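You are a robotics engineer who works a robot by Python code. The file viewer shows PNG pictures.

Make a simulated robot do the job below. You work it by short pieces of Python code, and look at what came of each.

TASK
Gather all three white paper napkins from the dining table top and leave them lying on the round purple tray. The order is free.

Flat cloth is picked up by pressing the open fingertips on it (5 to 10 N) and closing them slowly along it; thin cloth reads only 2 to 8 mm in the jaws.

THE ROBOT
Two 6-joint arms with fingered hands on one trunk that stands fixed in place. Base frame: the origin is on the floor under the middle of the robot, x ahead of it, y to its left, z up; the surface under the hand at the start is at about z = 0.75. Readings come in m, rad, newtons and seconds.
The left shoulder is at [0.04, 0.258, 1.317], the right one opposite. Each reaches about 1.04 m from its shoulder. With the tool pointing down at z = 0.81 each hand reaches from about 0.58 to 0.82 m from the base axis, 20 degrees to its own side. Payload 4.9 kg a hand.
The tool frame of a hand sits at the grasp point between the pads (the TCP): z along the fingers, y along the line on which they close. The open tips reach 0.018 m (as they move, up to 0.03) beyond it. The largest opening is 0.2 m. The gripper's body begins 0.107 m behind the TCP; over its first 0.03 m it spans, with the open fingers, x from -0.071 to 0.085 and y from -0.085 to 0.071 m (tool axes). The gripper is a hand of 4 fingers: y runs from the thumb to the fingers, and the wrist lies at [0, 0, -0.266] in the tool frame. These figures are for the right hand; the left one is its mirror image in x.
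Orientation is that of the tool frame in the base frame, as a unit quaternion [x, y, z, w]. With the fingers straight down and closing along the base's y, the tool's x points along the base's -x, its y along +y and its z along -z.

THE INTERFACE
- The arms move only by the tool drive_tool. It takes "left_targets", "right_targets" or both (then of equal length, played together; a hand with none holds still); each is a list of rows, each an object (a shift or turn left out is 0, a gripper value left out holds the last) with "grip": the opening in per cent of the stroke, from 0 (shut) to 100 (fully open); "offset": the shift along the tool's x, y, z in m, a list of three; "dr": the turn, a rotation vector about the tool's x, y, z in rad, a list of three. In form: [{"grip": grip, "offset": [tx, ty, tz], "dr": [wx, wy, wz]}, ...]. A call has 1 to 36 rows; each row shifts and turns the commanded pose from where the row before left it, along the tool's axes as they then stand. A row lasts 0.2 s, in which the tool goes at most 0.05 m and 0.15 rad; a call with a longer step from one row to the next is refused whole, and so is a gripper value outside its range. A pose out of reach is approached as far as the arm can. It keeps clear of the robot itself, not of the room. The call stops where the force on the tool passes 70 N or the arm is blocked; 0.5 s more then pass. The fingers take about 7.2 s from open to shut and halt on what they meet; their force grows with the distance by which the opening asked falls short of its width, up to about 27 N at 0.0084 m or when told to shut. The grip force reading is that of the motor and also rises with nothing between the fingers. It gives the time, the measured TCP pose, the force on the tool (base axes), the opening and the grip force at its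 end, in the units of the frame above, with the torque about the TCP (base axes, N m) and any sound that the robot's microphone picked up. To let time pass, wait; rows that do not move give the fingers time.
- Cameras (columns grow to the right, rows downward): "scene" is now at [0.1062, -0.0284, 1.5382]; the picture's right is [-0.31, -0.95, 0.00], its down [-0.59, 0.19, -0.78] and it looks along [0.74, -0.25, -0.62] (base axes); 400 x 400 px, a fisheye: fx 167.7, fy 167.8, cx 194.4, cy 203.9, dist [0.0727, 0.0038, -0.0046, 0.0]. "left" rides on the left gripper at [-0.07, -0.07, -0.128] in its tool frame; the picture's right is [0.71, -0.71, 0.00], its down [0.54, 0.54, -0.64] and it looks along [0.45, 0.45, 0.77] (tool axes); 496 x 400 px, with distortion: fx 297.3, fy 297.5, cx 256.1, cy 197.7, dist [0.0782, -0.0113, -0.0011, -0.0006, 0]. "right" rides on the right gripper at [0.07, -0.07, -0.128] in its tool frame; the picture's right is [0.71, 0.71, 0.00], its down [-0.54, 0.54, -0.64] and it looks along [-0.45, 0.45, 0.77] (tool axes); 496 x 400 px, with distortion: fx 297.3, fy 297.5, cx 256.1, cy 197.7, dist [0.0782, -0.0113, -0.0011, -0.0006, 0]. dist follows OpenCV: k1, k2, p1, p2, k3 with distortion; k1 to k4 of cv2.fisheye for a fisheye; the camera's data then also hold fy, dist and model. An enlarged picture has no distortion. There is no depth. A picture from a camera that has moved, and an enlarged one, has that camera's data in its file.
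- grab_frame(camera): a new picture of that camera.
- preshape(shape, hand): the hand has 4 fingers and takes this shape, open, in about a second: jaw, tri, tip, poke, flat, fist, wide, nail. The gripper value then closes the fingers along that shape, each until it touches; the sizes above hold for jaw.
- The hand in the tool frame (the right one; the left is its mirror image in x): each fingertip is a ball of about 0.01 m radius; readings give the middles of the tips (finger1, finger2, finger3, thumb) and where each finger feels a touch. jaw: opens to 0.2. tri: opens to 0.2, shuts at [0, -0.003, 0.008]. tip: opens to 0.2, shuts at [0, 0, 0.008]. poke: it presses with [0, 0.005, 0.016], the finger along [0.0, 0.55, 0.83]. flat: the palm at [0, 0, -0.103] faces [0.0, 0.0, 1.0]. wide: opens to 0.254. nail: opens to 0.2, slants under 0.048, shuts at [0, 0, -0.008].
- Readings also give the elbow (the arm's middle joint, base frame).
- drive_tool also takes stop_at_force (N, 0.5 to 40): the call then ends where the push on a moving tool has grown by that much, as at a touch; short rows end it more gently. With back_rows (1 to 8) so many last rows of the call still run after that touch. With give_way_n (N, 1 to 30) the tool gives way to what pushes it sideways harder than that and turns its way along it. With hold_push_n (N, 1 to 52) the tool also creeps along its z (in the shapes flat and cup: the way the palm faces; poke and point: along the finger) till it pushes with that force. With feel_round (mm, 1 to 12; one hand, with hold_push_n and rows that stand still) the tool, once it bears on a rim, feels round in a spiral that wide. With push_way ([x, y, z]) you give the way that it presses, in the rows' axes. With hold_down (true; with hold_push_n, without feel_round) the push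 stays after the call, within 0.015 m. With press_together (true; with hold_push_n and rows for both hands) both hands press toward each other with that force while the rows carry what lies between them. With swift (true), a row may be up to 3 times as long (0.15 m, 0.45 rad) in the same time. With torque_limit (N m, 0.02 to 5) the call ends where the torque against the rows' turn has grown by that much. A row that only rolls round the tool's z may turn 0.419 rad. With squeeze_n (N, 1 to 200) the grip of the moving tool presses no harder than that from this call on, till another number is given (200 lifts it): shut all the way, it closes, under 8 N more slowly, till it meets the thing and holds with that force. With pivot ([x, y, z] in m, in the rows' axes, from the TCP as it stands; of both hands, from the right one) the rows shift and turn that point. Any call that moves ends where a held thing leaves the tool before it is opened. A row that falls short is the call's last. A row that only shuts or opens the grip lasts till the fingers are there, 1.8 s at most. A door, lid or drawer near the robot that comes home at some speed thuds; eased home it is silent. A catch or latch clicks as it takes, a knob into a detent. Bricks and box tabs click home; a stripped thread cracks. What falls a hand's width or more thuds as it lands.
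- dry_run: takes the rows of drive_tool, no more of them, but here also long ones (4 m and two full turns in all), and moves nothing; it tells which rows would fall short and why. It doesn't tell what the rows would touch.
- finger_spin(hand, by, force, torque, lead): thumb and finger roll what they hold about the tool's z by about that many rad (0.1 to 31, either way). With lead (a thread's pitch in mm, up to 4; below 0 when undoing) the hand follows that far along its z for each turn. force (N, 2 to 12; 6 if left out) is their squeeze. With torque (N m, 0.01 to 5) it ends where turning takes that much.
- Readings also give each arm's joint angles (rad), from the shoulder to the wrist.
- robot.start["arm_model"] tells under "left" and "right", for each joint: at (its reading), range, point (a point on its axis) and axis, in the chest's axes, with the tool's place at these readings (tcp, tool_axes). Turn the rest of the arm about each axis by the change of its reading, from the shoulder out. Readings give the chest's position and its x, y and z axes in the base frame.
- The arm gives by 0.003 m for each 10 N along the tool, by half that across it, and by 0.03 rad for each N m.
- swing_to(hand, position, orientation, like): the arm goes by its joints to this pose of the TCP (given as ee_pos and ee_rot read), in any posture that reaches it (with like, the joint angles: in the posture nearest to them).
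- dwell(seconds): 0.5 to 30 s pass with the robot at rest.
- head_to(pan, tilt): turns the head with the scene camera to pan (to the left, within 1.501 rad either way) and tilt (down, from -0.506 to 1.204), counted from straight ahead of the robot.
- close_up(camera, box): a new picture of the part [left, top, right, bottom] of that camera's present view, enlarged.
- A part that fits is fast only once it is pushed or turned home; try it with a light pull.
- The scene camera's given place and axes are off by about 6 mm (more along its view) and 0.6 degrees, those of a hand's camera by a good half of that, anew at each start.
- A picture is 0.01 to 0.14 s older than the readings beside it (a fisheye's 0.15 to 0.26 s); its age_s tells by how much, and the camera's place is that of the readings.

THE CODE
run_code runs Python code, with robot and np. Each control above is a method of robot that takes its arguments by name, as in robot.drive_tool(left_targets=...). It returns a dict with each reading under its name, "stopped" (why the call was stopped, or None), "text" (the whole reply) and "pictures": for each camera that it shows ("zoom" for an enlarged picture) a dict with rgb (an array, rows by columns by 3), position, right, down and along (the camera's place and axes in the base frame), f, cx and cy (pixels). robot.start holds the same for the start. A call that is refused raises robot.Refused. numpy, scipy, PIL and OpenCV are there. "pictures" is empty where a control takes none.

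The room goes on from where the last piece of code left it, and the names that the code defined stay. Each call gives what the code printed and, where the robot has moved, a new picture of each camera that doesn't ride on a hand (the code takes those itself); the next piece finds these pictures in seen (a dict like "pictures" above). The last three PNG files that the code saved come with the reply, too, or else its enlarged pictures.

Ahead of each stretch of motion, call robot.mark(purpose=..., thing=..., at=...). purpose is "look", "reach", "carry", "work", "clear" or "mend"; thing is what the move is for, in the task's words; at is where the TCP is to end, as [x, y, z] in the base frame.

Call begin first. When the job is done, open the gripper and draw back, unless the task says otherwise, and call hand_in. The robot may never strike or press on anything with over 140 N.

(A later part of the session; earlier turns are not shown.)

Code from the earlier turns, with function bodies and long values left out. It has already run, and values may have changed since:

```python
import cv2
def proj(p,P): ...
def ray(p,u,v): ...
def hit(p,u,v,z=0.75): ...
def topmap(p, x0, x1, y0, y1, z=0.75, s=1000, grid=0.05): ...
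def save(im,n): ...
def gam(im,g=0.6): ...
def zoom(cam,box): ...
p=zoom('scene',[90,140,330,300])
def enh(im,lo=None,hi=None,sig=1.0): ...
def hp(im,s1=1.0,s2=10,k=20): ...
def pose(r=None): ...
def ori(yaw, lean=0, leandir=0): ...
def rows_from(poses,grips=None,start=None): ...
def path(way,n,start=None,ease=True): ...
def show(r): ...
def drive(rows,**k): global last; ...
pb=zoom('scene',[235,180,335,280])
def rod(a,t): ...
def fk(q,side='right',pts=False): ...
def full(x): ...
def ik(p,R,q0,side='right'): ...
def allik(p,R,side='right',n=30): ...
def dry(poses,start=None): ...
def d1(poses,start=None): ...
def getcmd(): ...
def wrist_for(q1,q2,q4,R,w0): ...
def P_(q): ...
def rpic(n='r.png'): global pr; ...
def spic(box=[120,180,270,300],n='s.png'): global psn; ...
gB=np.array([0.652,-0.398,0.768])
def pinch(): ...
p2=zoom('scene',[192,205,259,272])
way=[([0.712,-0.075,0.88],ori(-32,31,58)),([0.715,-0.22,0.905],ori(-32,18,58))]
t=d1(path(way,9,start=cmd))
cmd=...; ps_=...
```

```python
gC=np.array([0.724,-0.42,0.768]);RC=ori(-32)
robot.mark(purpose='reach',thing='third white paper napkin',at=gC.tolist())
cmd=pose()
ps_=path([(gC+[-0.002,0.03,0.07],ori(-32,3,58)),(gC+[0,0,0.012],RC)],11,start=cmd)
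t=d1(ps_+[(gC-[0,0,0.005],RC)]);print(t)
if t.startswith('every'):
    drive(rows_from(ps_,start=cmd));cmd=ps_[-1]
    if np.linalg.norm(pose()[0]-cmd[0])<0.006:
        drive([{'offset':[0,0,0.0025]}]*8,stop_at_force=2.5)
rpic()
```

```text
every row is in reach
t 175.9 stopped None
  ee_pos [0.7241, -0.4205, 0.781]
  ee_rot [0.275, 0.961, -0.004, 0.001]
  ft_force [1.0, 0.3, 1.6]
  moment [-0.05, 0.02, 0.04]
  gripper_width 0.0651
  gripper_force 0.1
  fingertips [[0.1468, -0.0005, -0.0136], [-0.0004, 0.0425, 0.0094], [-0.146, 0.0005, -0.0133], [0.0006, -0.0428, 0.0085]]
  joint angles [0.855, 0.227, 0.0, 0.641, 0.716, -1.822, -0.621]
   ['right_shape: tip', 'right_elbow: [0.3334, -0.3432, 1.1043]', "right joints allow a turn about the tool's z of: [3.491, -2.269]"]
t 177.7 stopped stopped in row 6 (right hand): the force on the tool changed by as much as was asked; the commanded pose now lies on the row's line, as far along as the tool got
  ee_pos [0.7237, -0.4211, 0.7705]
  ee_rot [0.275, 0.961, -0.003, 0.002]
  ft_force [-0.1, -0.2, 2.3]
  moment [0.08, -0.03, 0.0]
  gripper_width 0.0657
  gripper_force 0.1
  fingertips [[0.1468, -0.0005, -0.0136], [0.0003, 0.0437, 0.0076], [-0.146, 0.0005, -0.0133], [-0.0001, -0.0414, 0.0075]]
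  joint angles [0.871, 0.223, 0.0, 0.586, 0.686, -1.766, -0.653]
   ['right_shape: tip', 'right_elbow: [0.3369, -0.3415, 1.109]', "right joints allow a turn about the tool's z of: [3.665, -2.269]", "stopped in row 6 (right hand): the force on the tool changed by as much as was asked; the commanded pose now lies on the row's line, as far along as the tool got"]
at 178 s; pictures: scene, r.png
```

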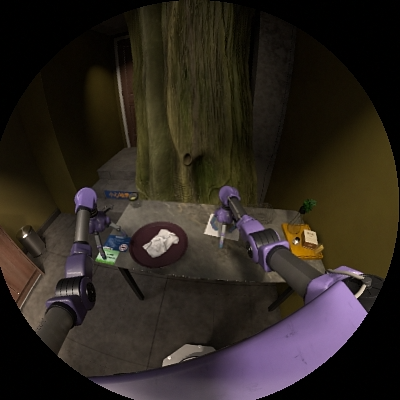

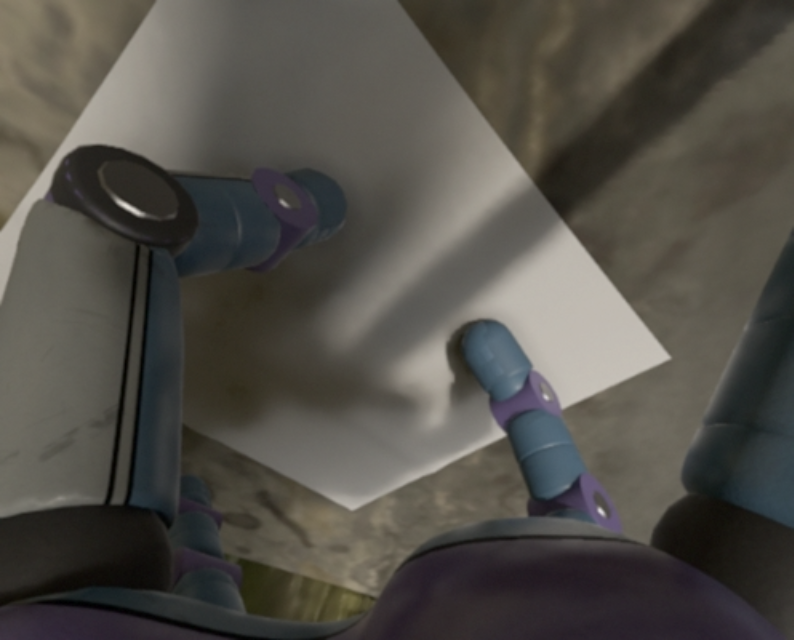

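```python
drive([{'grip':0},{'grip':0}],hold_push_n=5)
z=zoom('right',[170,80,370,280]);save(cv2.resize(gam(z['rgb'],0.7),None,fx=2,fy=2),'r.png')
```

```text
t 181.2 stopped None
  ee_pos [0.7262, -0.4201, 0.7713]
  ee_rot [0.275, 0.961, -0.004, 0.003]
  ft_force [0.5, 0.8, 4.0]
  moment [-0.02, 0.0, 0.02]
  gripper_width 0.0002
  gripper_force 26.9
  fingertips [[0.1265, -0.0003, 0.0016], [0.0008, 0.0107, 0.0089], [-0.1271, -0.0003, 0.0], [-0.0002, -0.0064, 0.0089]]
  joint angles [0.871, 0.223, 0.0, 0.59, 0.684, -1.77, -0.649]
   ['right_mean force: [-0.13, -0.55, 4.5]', 'right_shape: tip', 'right_elbow: [0.3369, -0.3415, 1.109]', "right joints allow a turn about the tool's z of: [3.665, -2.269]"]
at 182 s; pictures: scene, r.png
```

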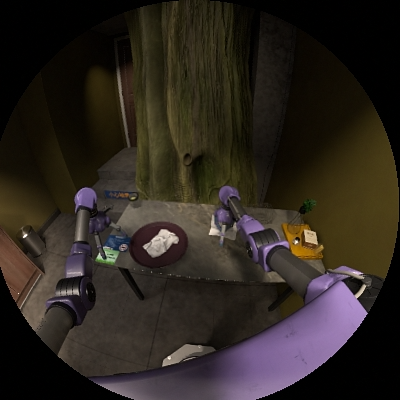

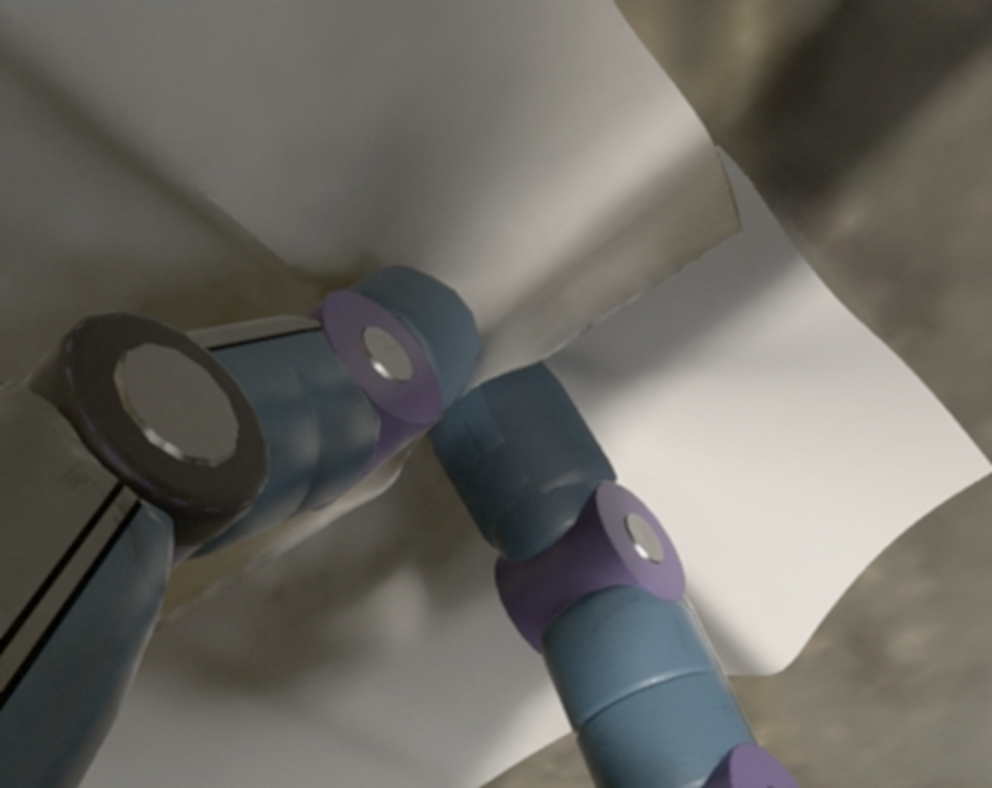

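```python
robot.mark(purpose='carry',thing='third white paper napkin',at=[0.76,0.04,0.82])
cmd=pose()
ps_=path([(gC+[0.002,0.002,0.045],ori(-32,0,58)),([0.73,-0.375,0.955],ori(-32,12,50))],11,start=cmd)
t=d1(ps_);print(t)
if t.startswith('every'):
    drive(rows_from(ps_,start=cmd));cmd=ps_[-1]
rpic();spic()
p2=zoom('scene',[120,205,200,285]);save(gam(topmap(p2,0.55,0.98,-0.23,0.2,z=0.757,s=1800)),'a.png')
```

```text
every row is in reach
t 184.5 stopped None
  ee_pos [0.7278, -0.3752, 0.953]
  ee_rot [0.274, 0.956, 0.097, 0.039]
  ft_force [0.5, 0.6, -0.1]
  moment [0.01, -0.01, -0.01]
  gripper_width 0.0002
  gripper_force 26.8
  fingertips [[0.1154, -0.0002, 0.0055], [0.0008, 0.0107, 0.0089], [-0.1159, 0.0, 0.0059], [-0.0002, -0.0064, 0.0089]]
  joint angles [0.798, 0.29, 0.0, 1.154, 1.278, -2.347, -0.204]
   ['right_shape: tip', 'right_elbow: [0.3185, -0.3649, 1.0914]', "right joints allow a turn about the tool's z of: [3.142, -2.793]"]
at 185 s; pictures: scene, r.png, s.png, a.png
```

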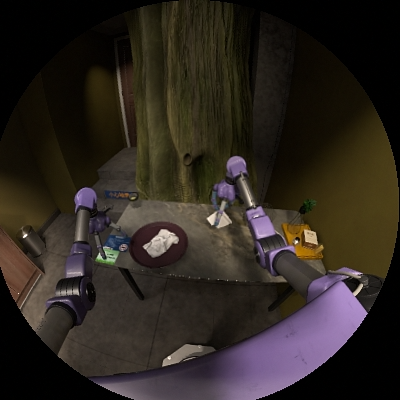

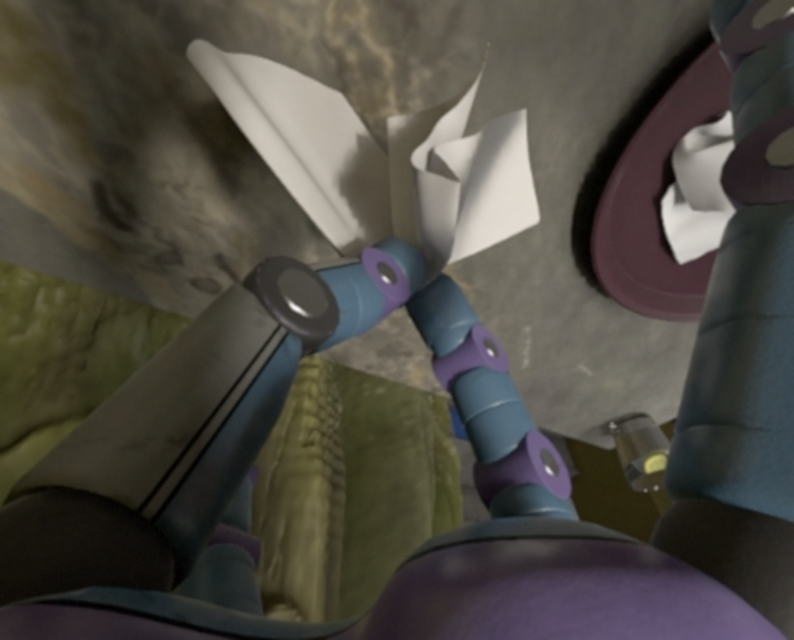

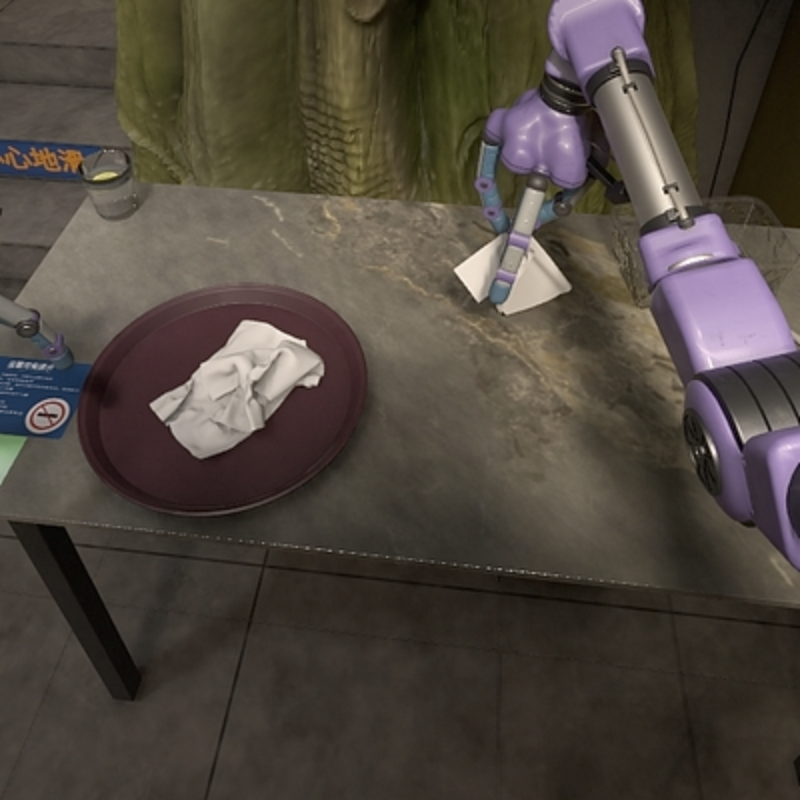

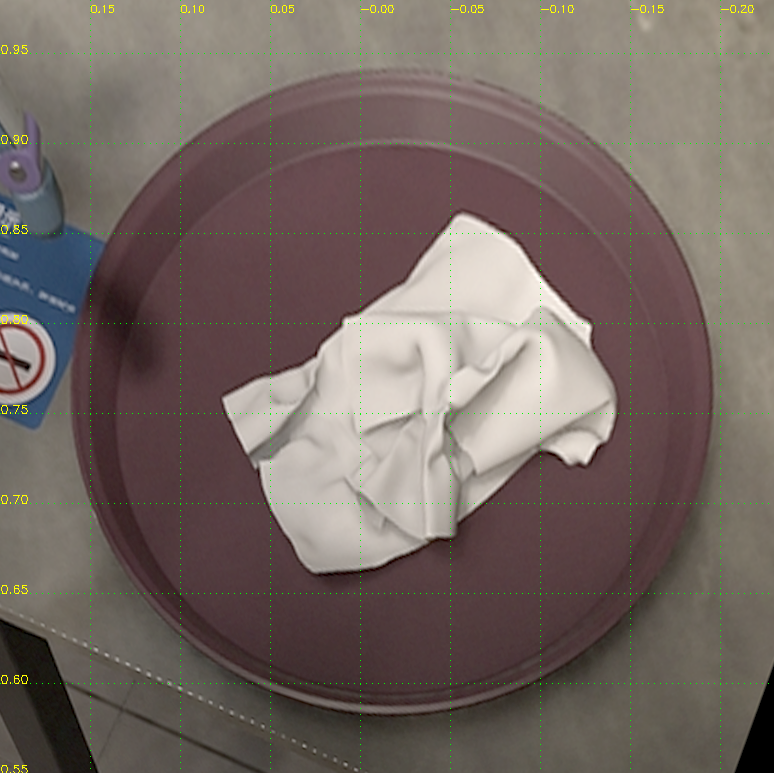

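```python
ps_=path([([0.76,-0.2,0.99],ori(-32,23,58)),([0.792,-0.02,0.975],ori(-32,34,58)),([0.79,0.015,0.895],ori(-32,38,58)),([0.768,0.038,0.815],ori(-32,42,58))],25,start=cmd)
t=d1(ps_);print(t)
if t.startswith('every'):
    drive(rows_from(ps_,start=cmd));cmd=ps_[-1]
rpic();spic([110,195,200,285])
```

```text
every row is in reach
t 190.6 stopped None
  ee_pos [0.7645, 0.0384, 0.814]
  ee_rot [0.255, 0.898, 0.347, 0.094]
  ft_force [-0.3, -0.2, 0.3]
  moment [0.01, -0.02, 0.03]
  gripper_width 0.0002
  gripper_force 27.0
  fingertips [[0.1154, -0.0002, 0.0055], [0.0015, 0.0105, 0.0091], [-0.1159, 0.0, 0.0059], [-0.0001, -0.0064, 0.0102]]
  joint angles [0.623, -0.229, 0.0, 0.941, 0.806, -1.346, -0.637]
   ['right_shape: tip', 'right_elbow: [0.278, -0.1754, 1.0412]', "right joints allow a turn about the tool's z of: [3.491, -2.269]"]
at 191 s; pictures: scene, r.png, s.png
```

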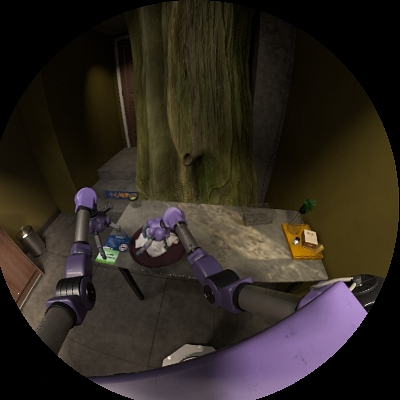

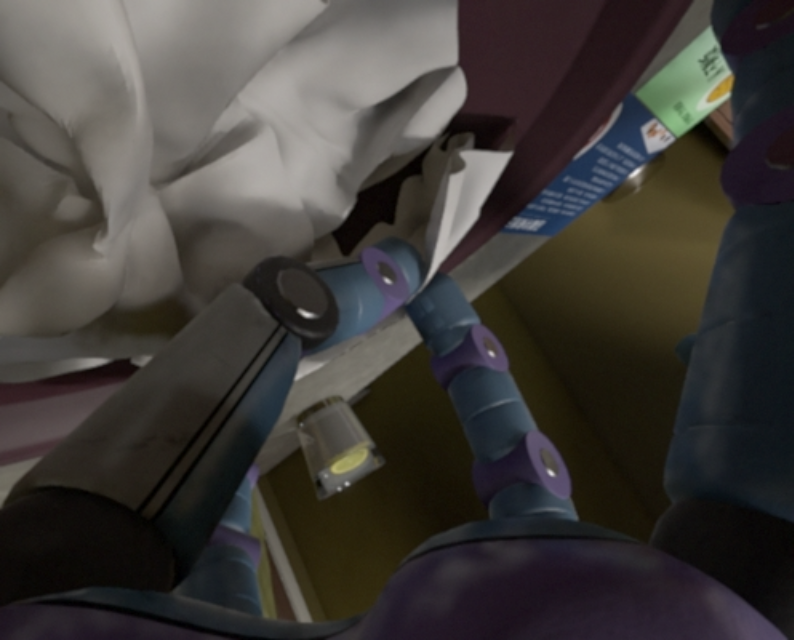

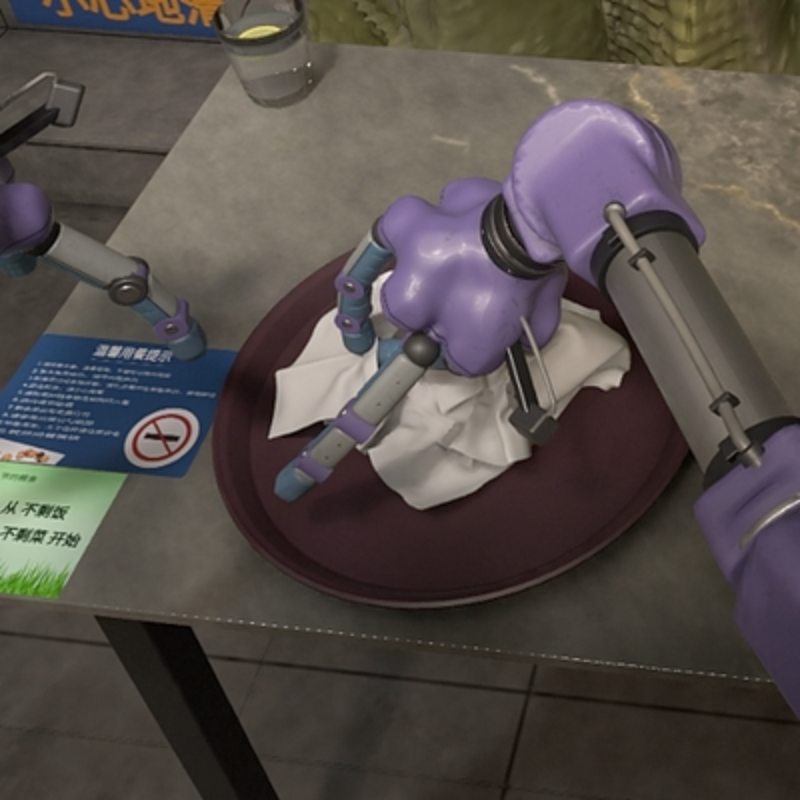

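```python
robot.mark(purpose='clear',thing='third white paper napkin',at=[0.68,-0.33,0.95])
way=[([0.758,0.0,0.895],ori(-32,39,58)),([0.725,-0.15,0.945],ori(-32,27,58)),([0.68,-0.33,0.95],ori(-32,14,50))]
ps_=path(way,15,start=cmd)
t=d1(ps_);print(t)
if t.startswith('every'):
    drive([{'grip':22}])
    drive(rows_from(ps_,grips=22+2.6*np.arange(1,16),start=cmd));cmd=ps_[-1]
rpic();spic([120,195,210,285])
p2=zoom('scene',[120,205,200,285]);save(gam(topmap(p2,0.55,0.98,-0.23,0.2,z=0.757,s=1800)),'a.png')
```

```text
every row is in reach
t 192.6 stopped None
  ee_pos [0.7648, 0.0382, 0.8145]
  ee_rot [0.255, 0.898, 0.347, 0.094]
  ft_force [0.1, -0.6, -0.2]
  moment [0.01, 0.0, -0.03]
  gripper_width 0.0447
  gripper_force 0.0
  fingertips [[0.1452, -0.0002, -0.0135], [0.0004, 0.0323, 0.0077], [-0.1417, 0.0007, -0.0091], [-0.0004, -0.0327, 0.0076]]
  joint angles [0.623, -0.229, 0.0, 0.942, 0.806, -1.346, -0.637]
   ['right_mean force: [0.01, -0.17, 0.26]', 'right_shape: tip', 'right_elbow: [0.278, -0.1754, 1.0412]', "right joints allow a turn about the tool's z of: [3.491, -2.269]"]
t 196.1 stopped None
  ee_pos [0.6796, -0.3326, 0.9493]
  ee_rot [0.271, 0.954, 0.114, 0.049]
  ft_force [-0.3, 0.7, -0.6]
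  moment [-0.02, -0.01, -0.01]
  gripper_width 0.1207
  gripper_force 0.0
  fingertips [[0.1461, -0.0005, -0.0128], [-0.0002, 0.0707, 0.0074], [-0.1458, -0.0007, -0.0137], [-0.0001, -0.0713, 0.008]]
  joint angles [0.616, 0.279, 0.0, 1.45, 1.431, -2.466, -0.009]
   ['right_shape: tip', 'right_elbow: [0.2729, -0.3598, 1.0429]', "right joints allow a turn about the tool's z of: [2.967, -2.967]"]
at 196 s; pictures: scene, r.png, s.png, a.png
```

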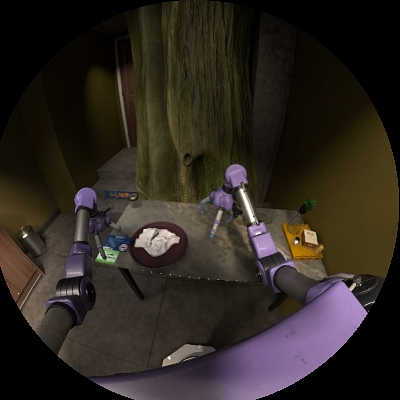

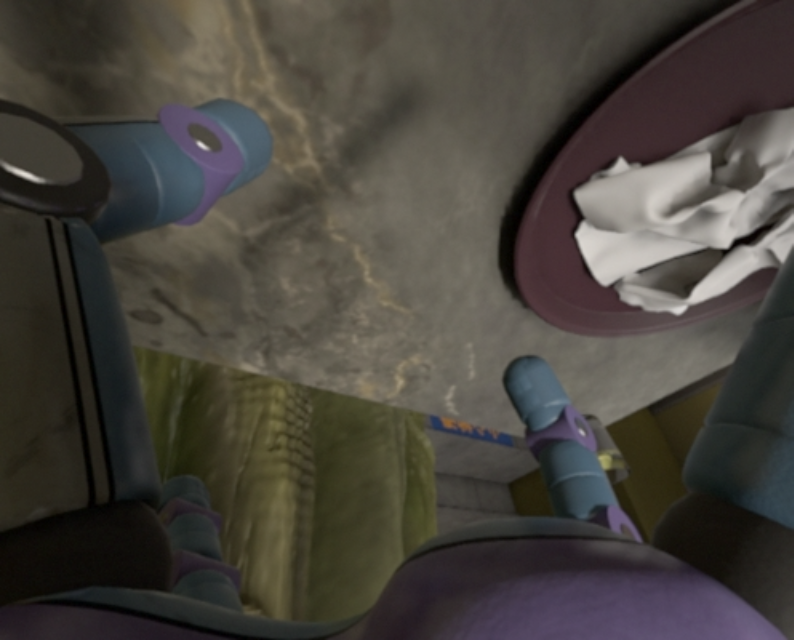

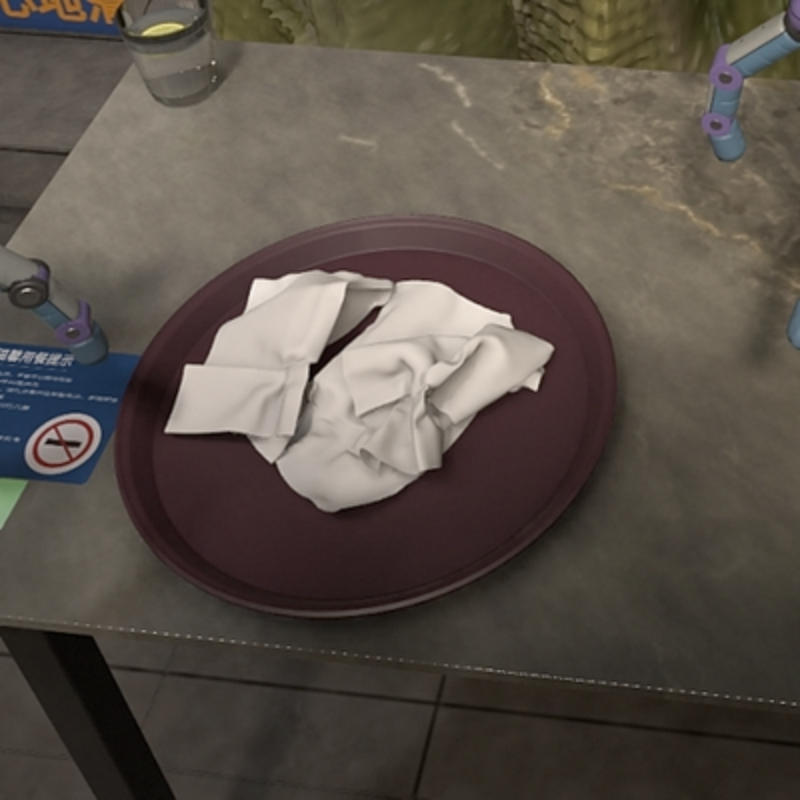

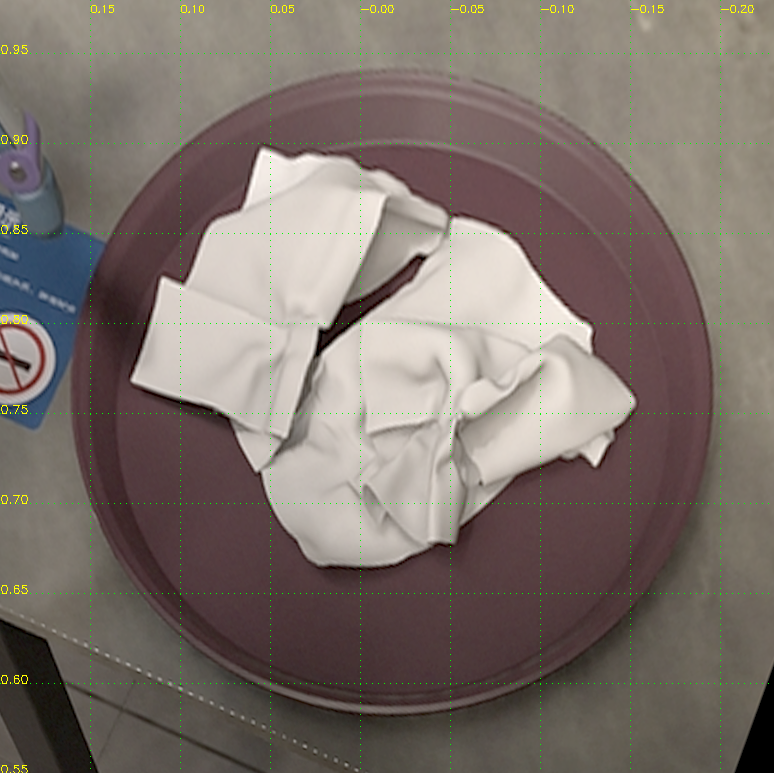

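```python
last=robot.dwell(seconds=2)
pn=zoom('scene',[90,140,330,300]);save(cv2.resize(gam(np.hstack([p['rgb'],pn['rgb']]),0.7),None,fx=2,fy=2),'a.png')
pn=zoom('scene',[235,180,335,280]);save(cv2.resize(gam(np.hstack([pb['rgb'],pn['rgb']]),0.7),None,fx=1.6,fy=1.6),'b.png')
pn=zoom('scene',[120,205,200,285]);save(cv2.resize(gam(np.hstack([p2['rgb'],pn['rgb']]),0.7),None,fx=1.6,fy=1.6),'c.png')
```

```text
at 198 s; pictures: scene, a.png, b.png, c.png
```

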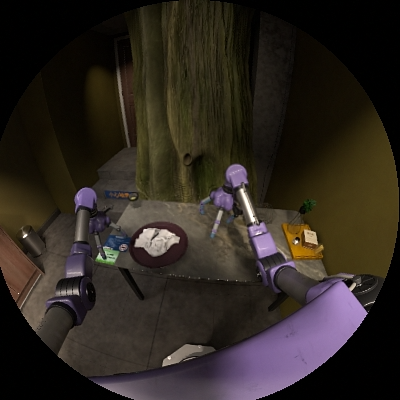

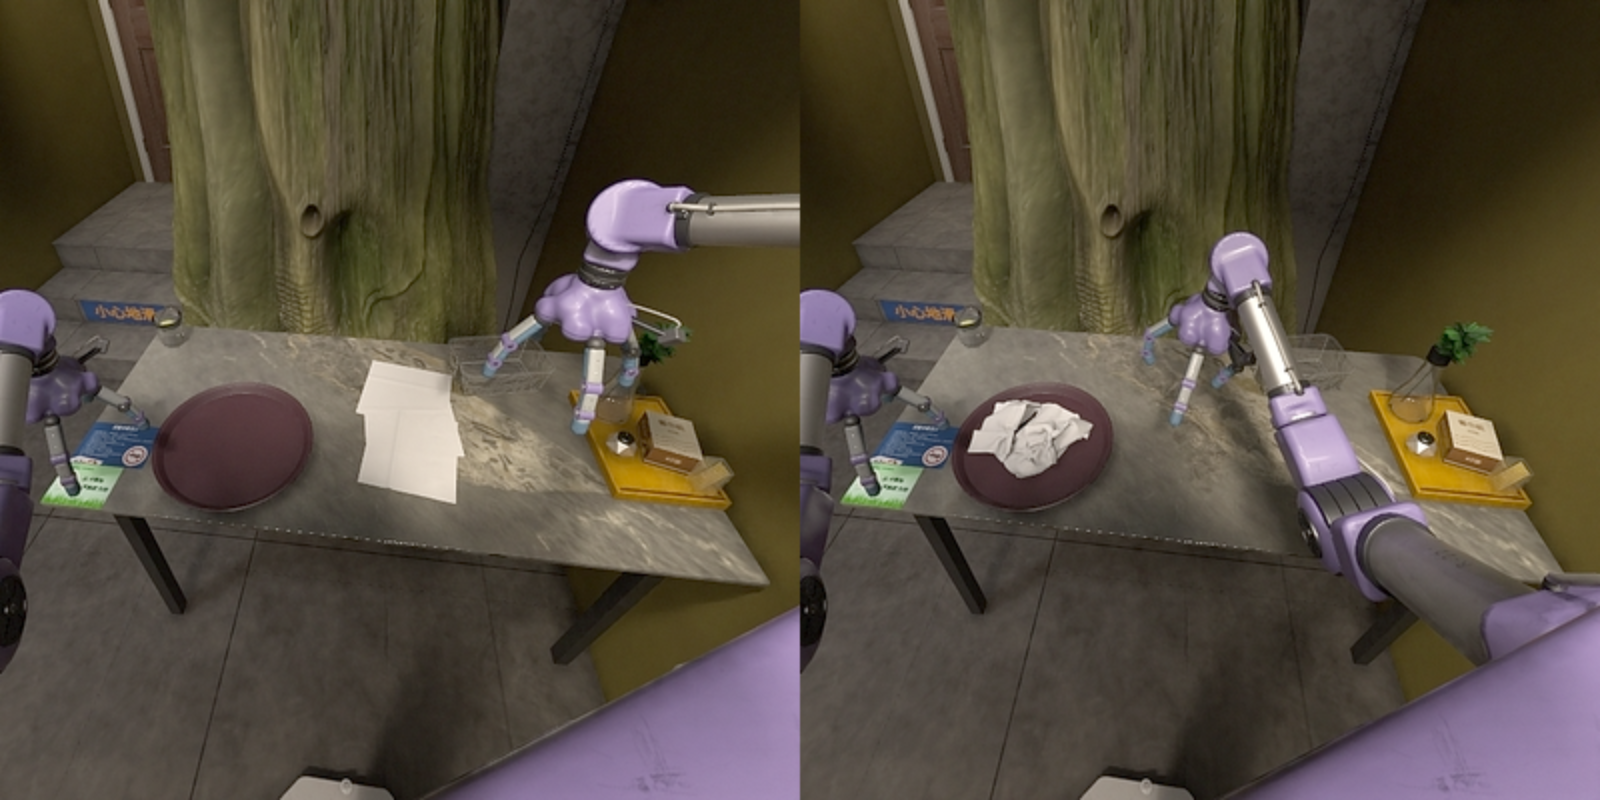

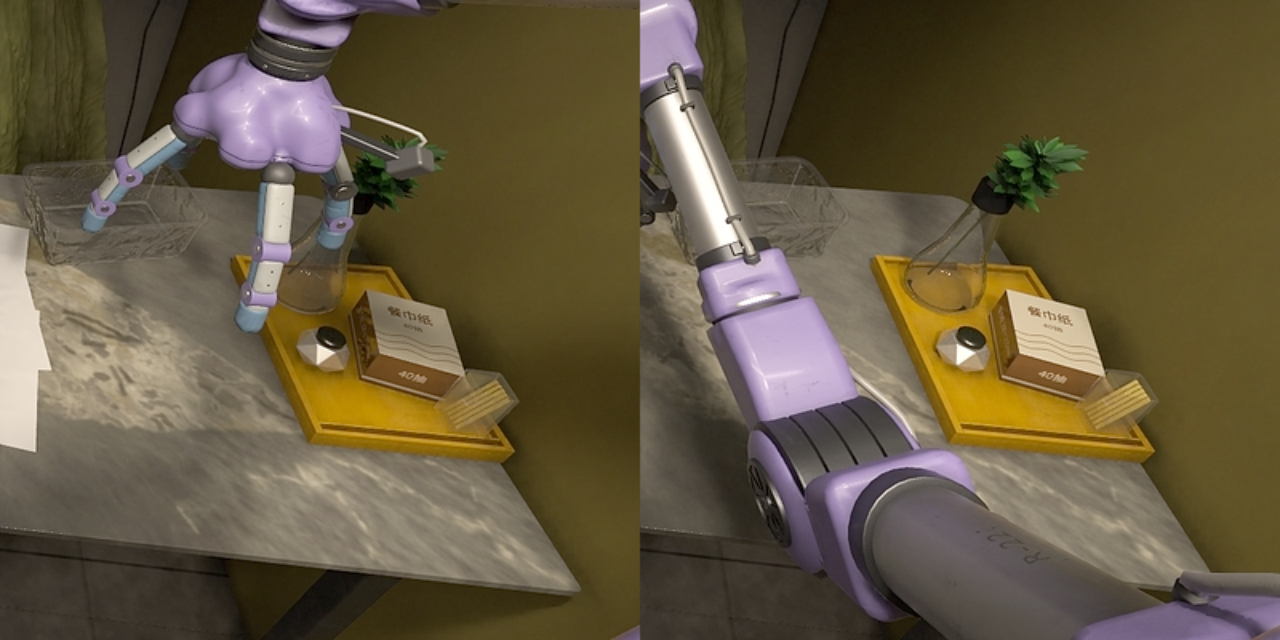

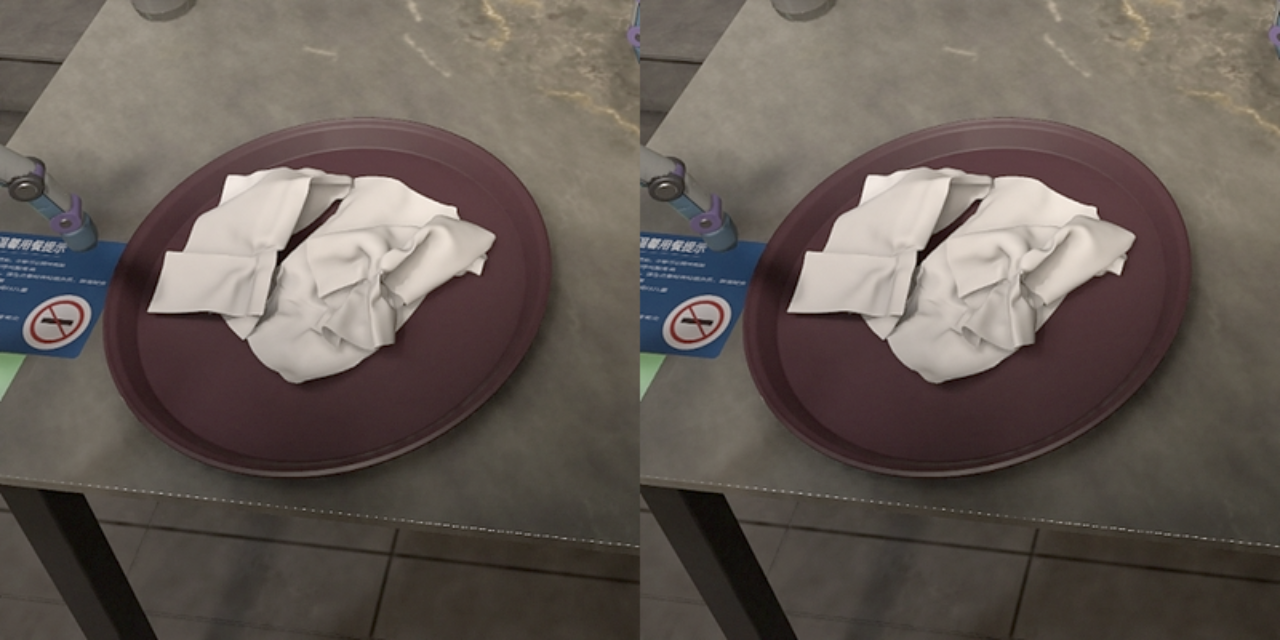

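Request:
hand_in()

```text
Handed in.
```

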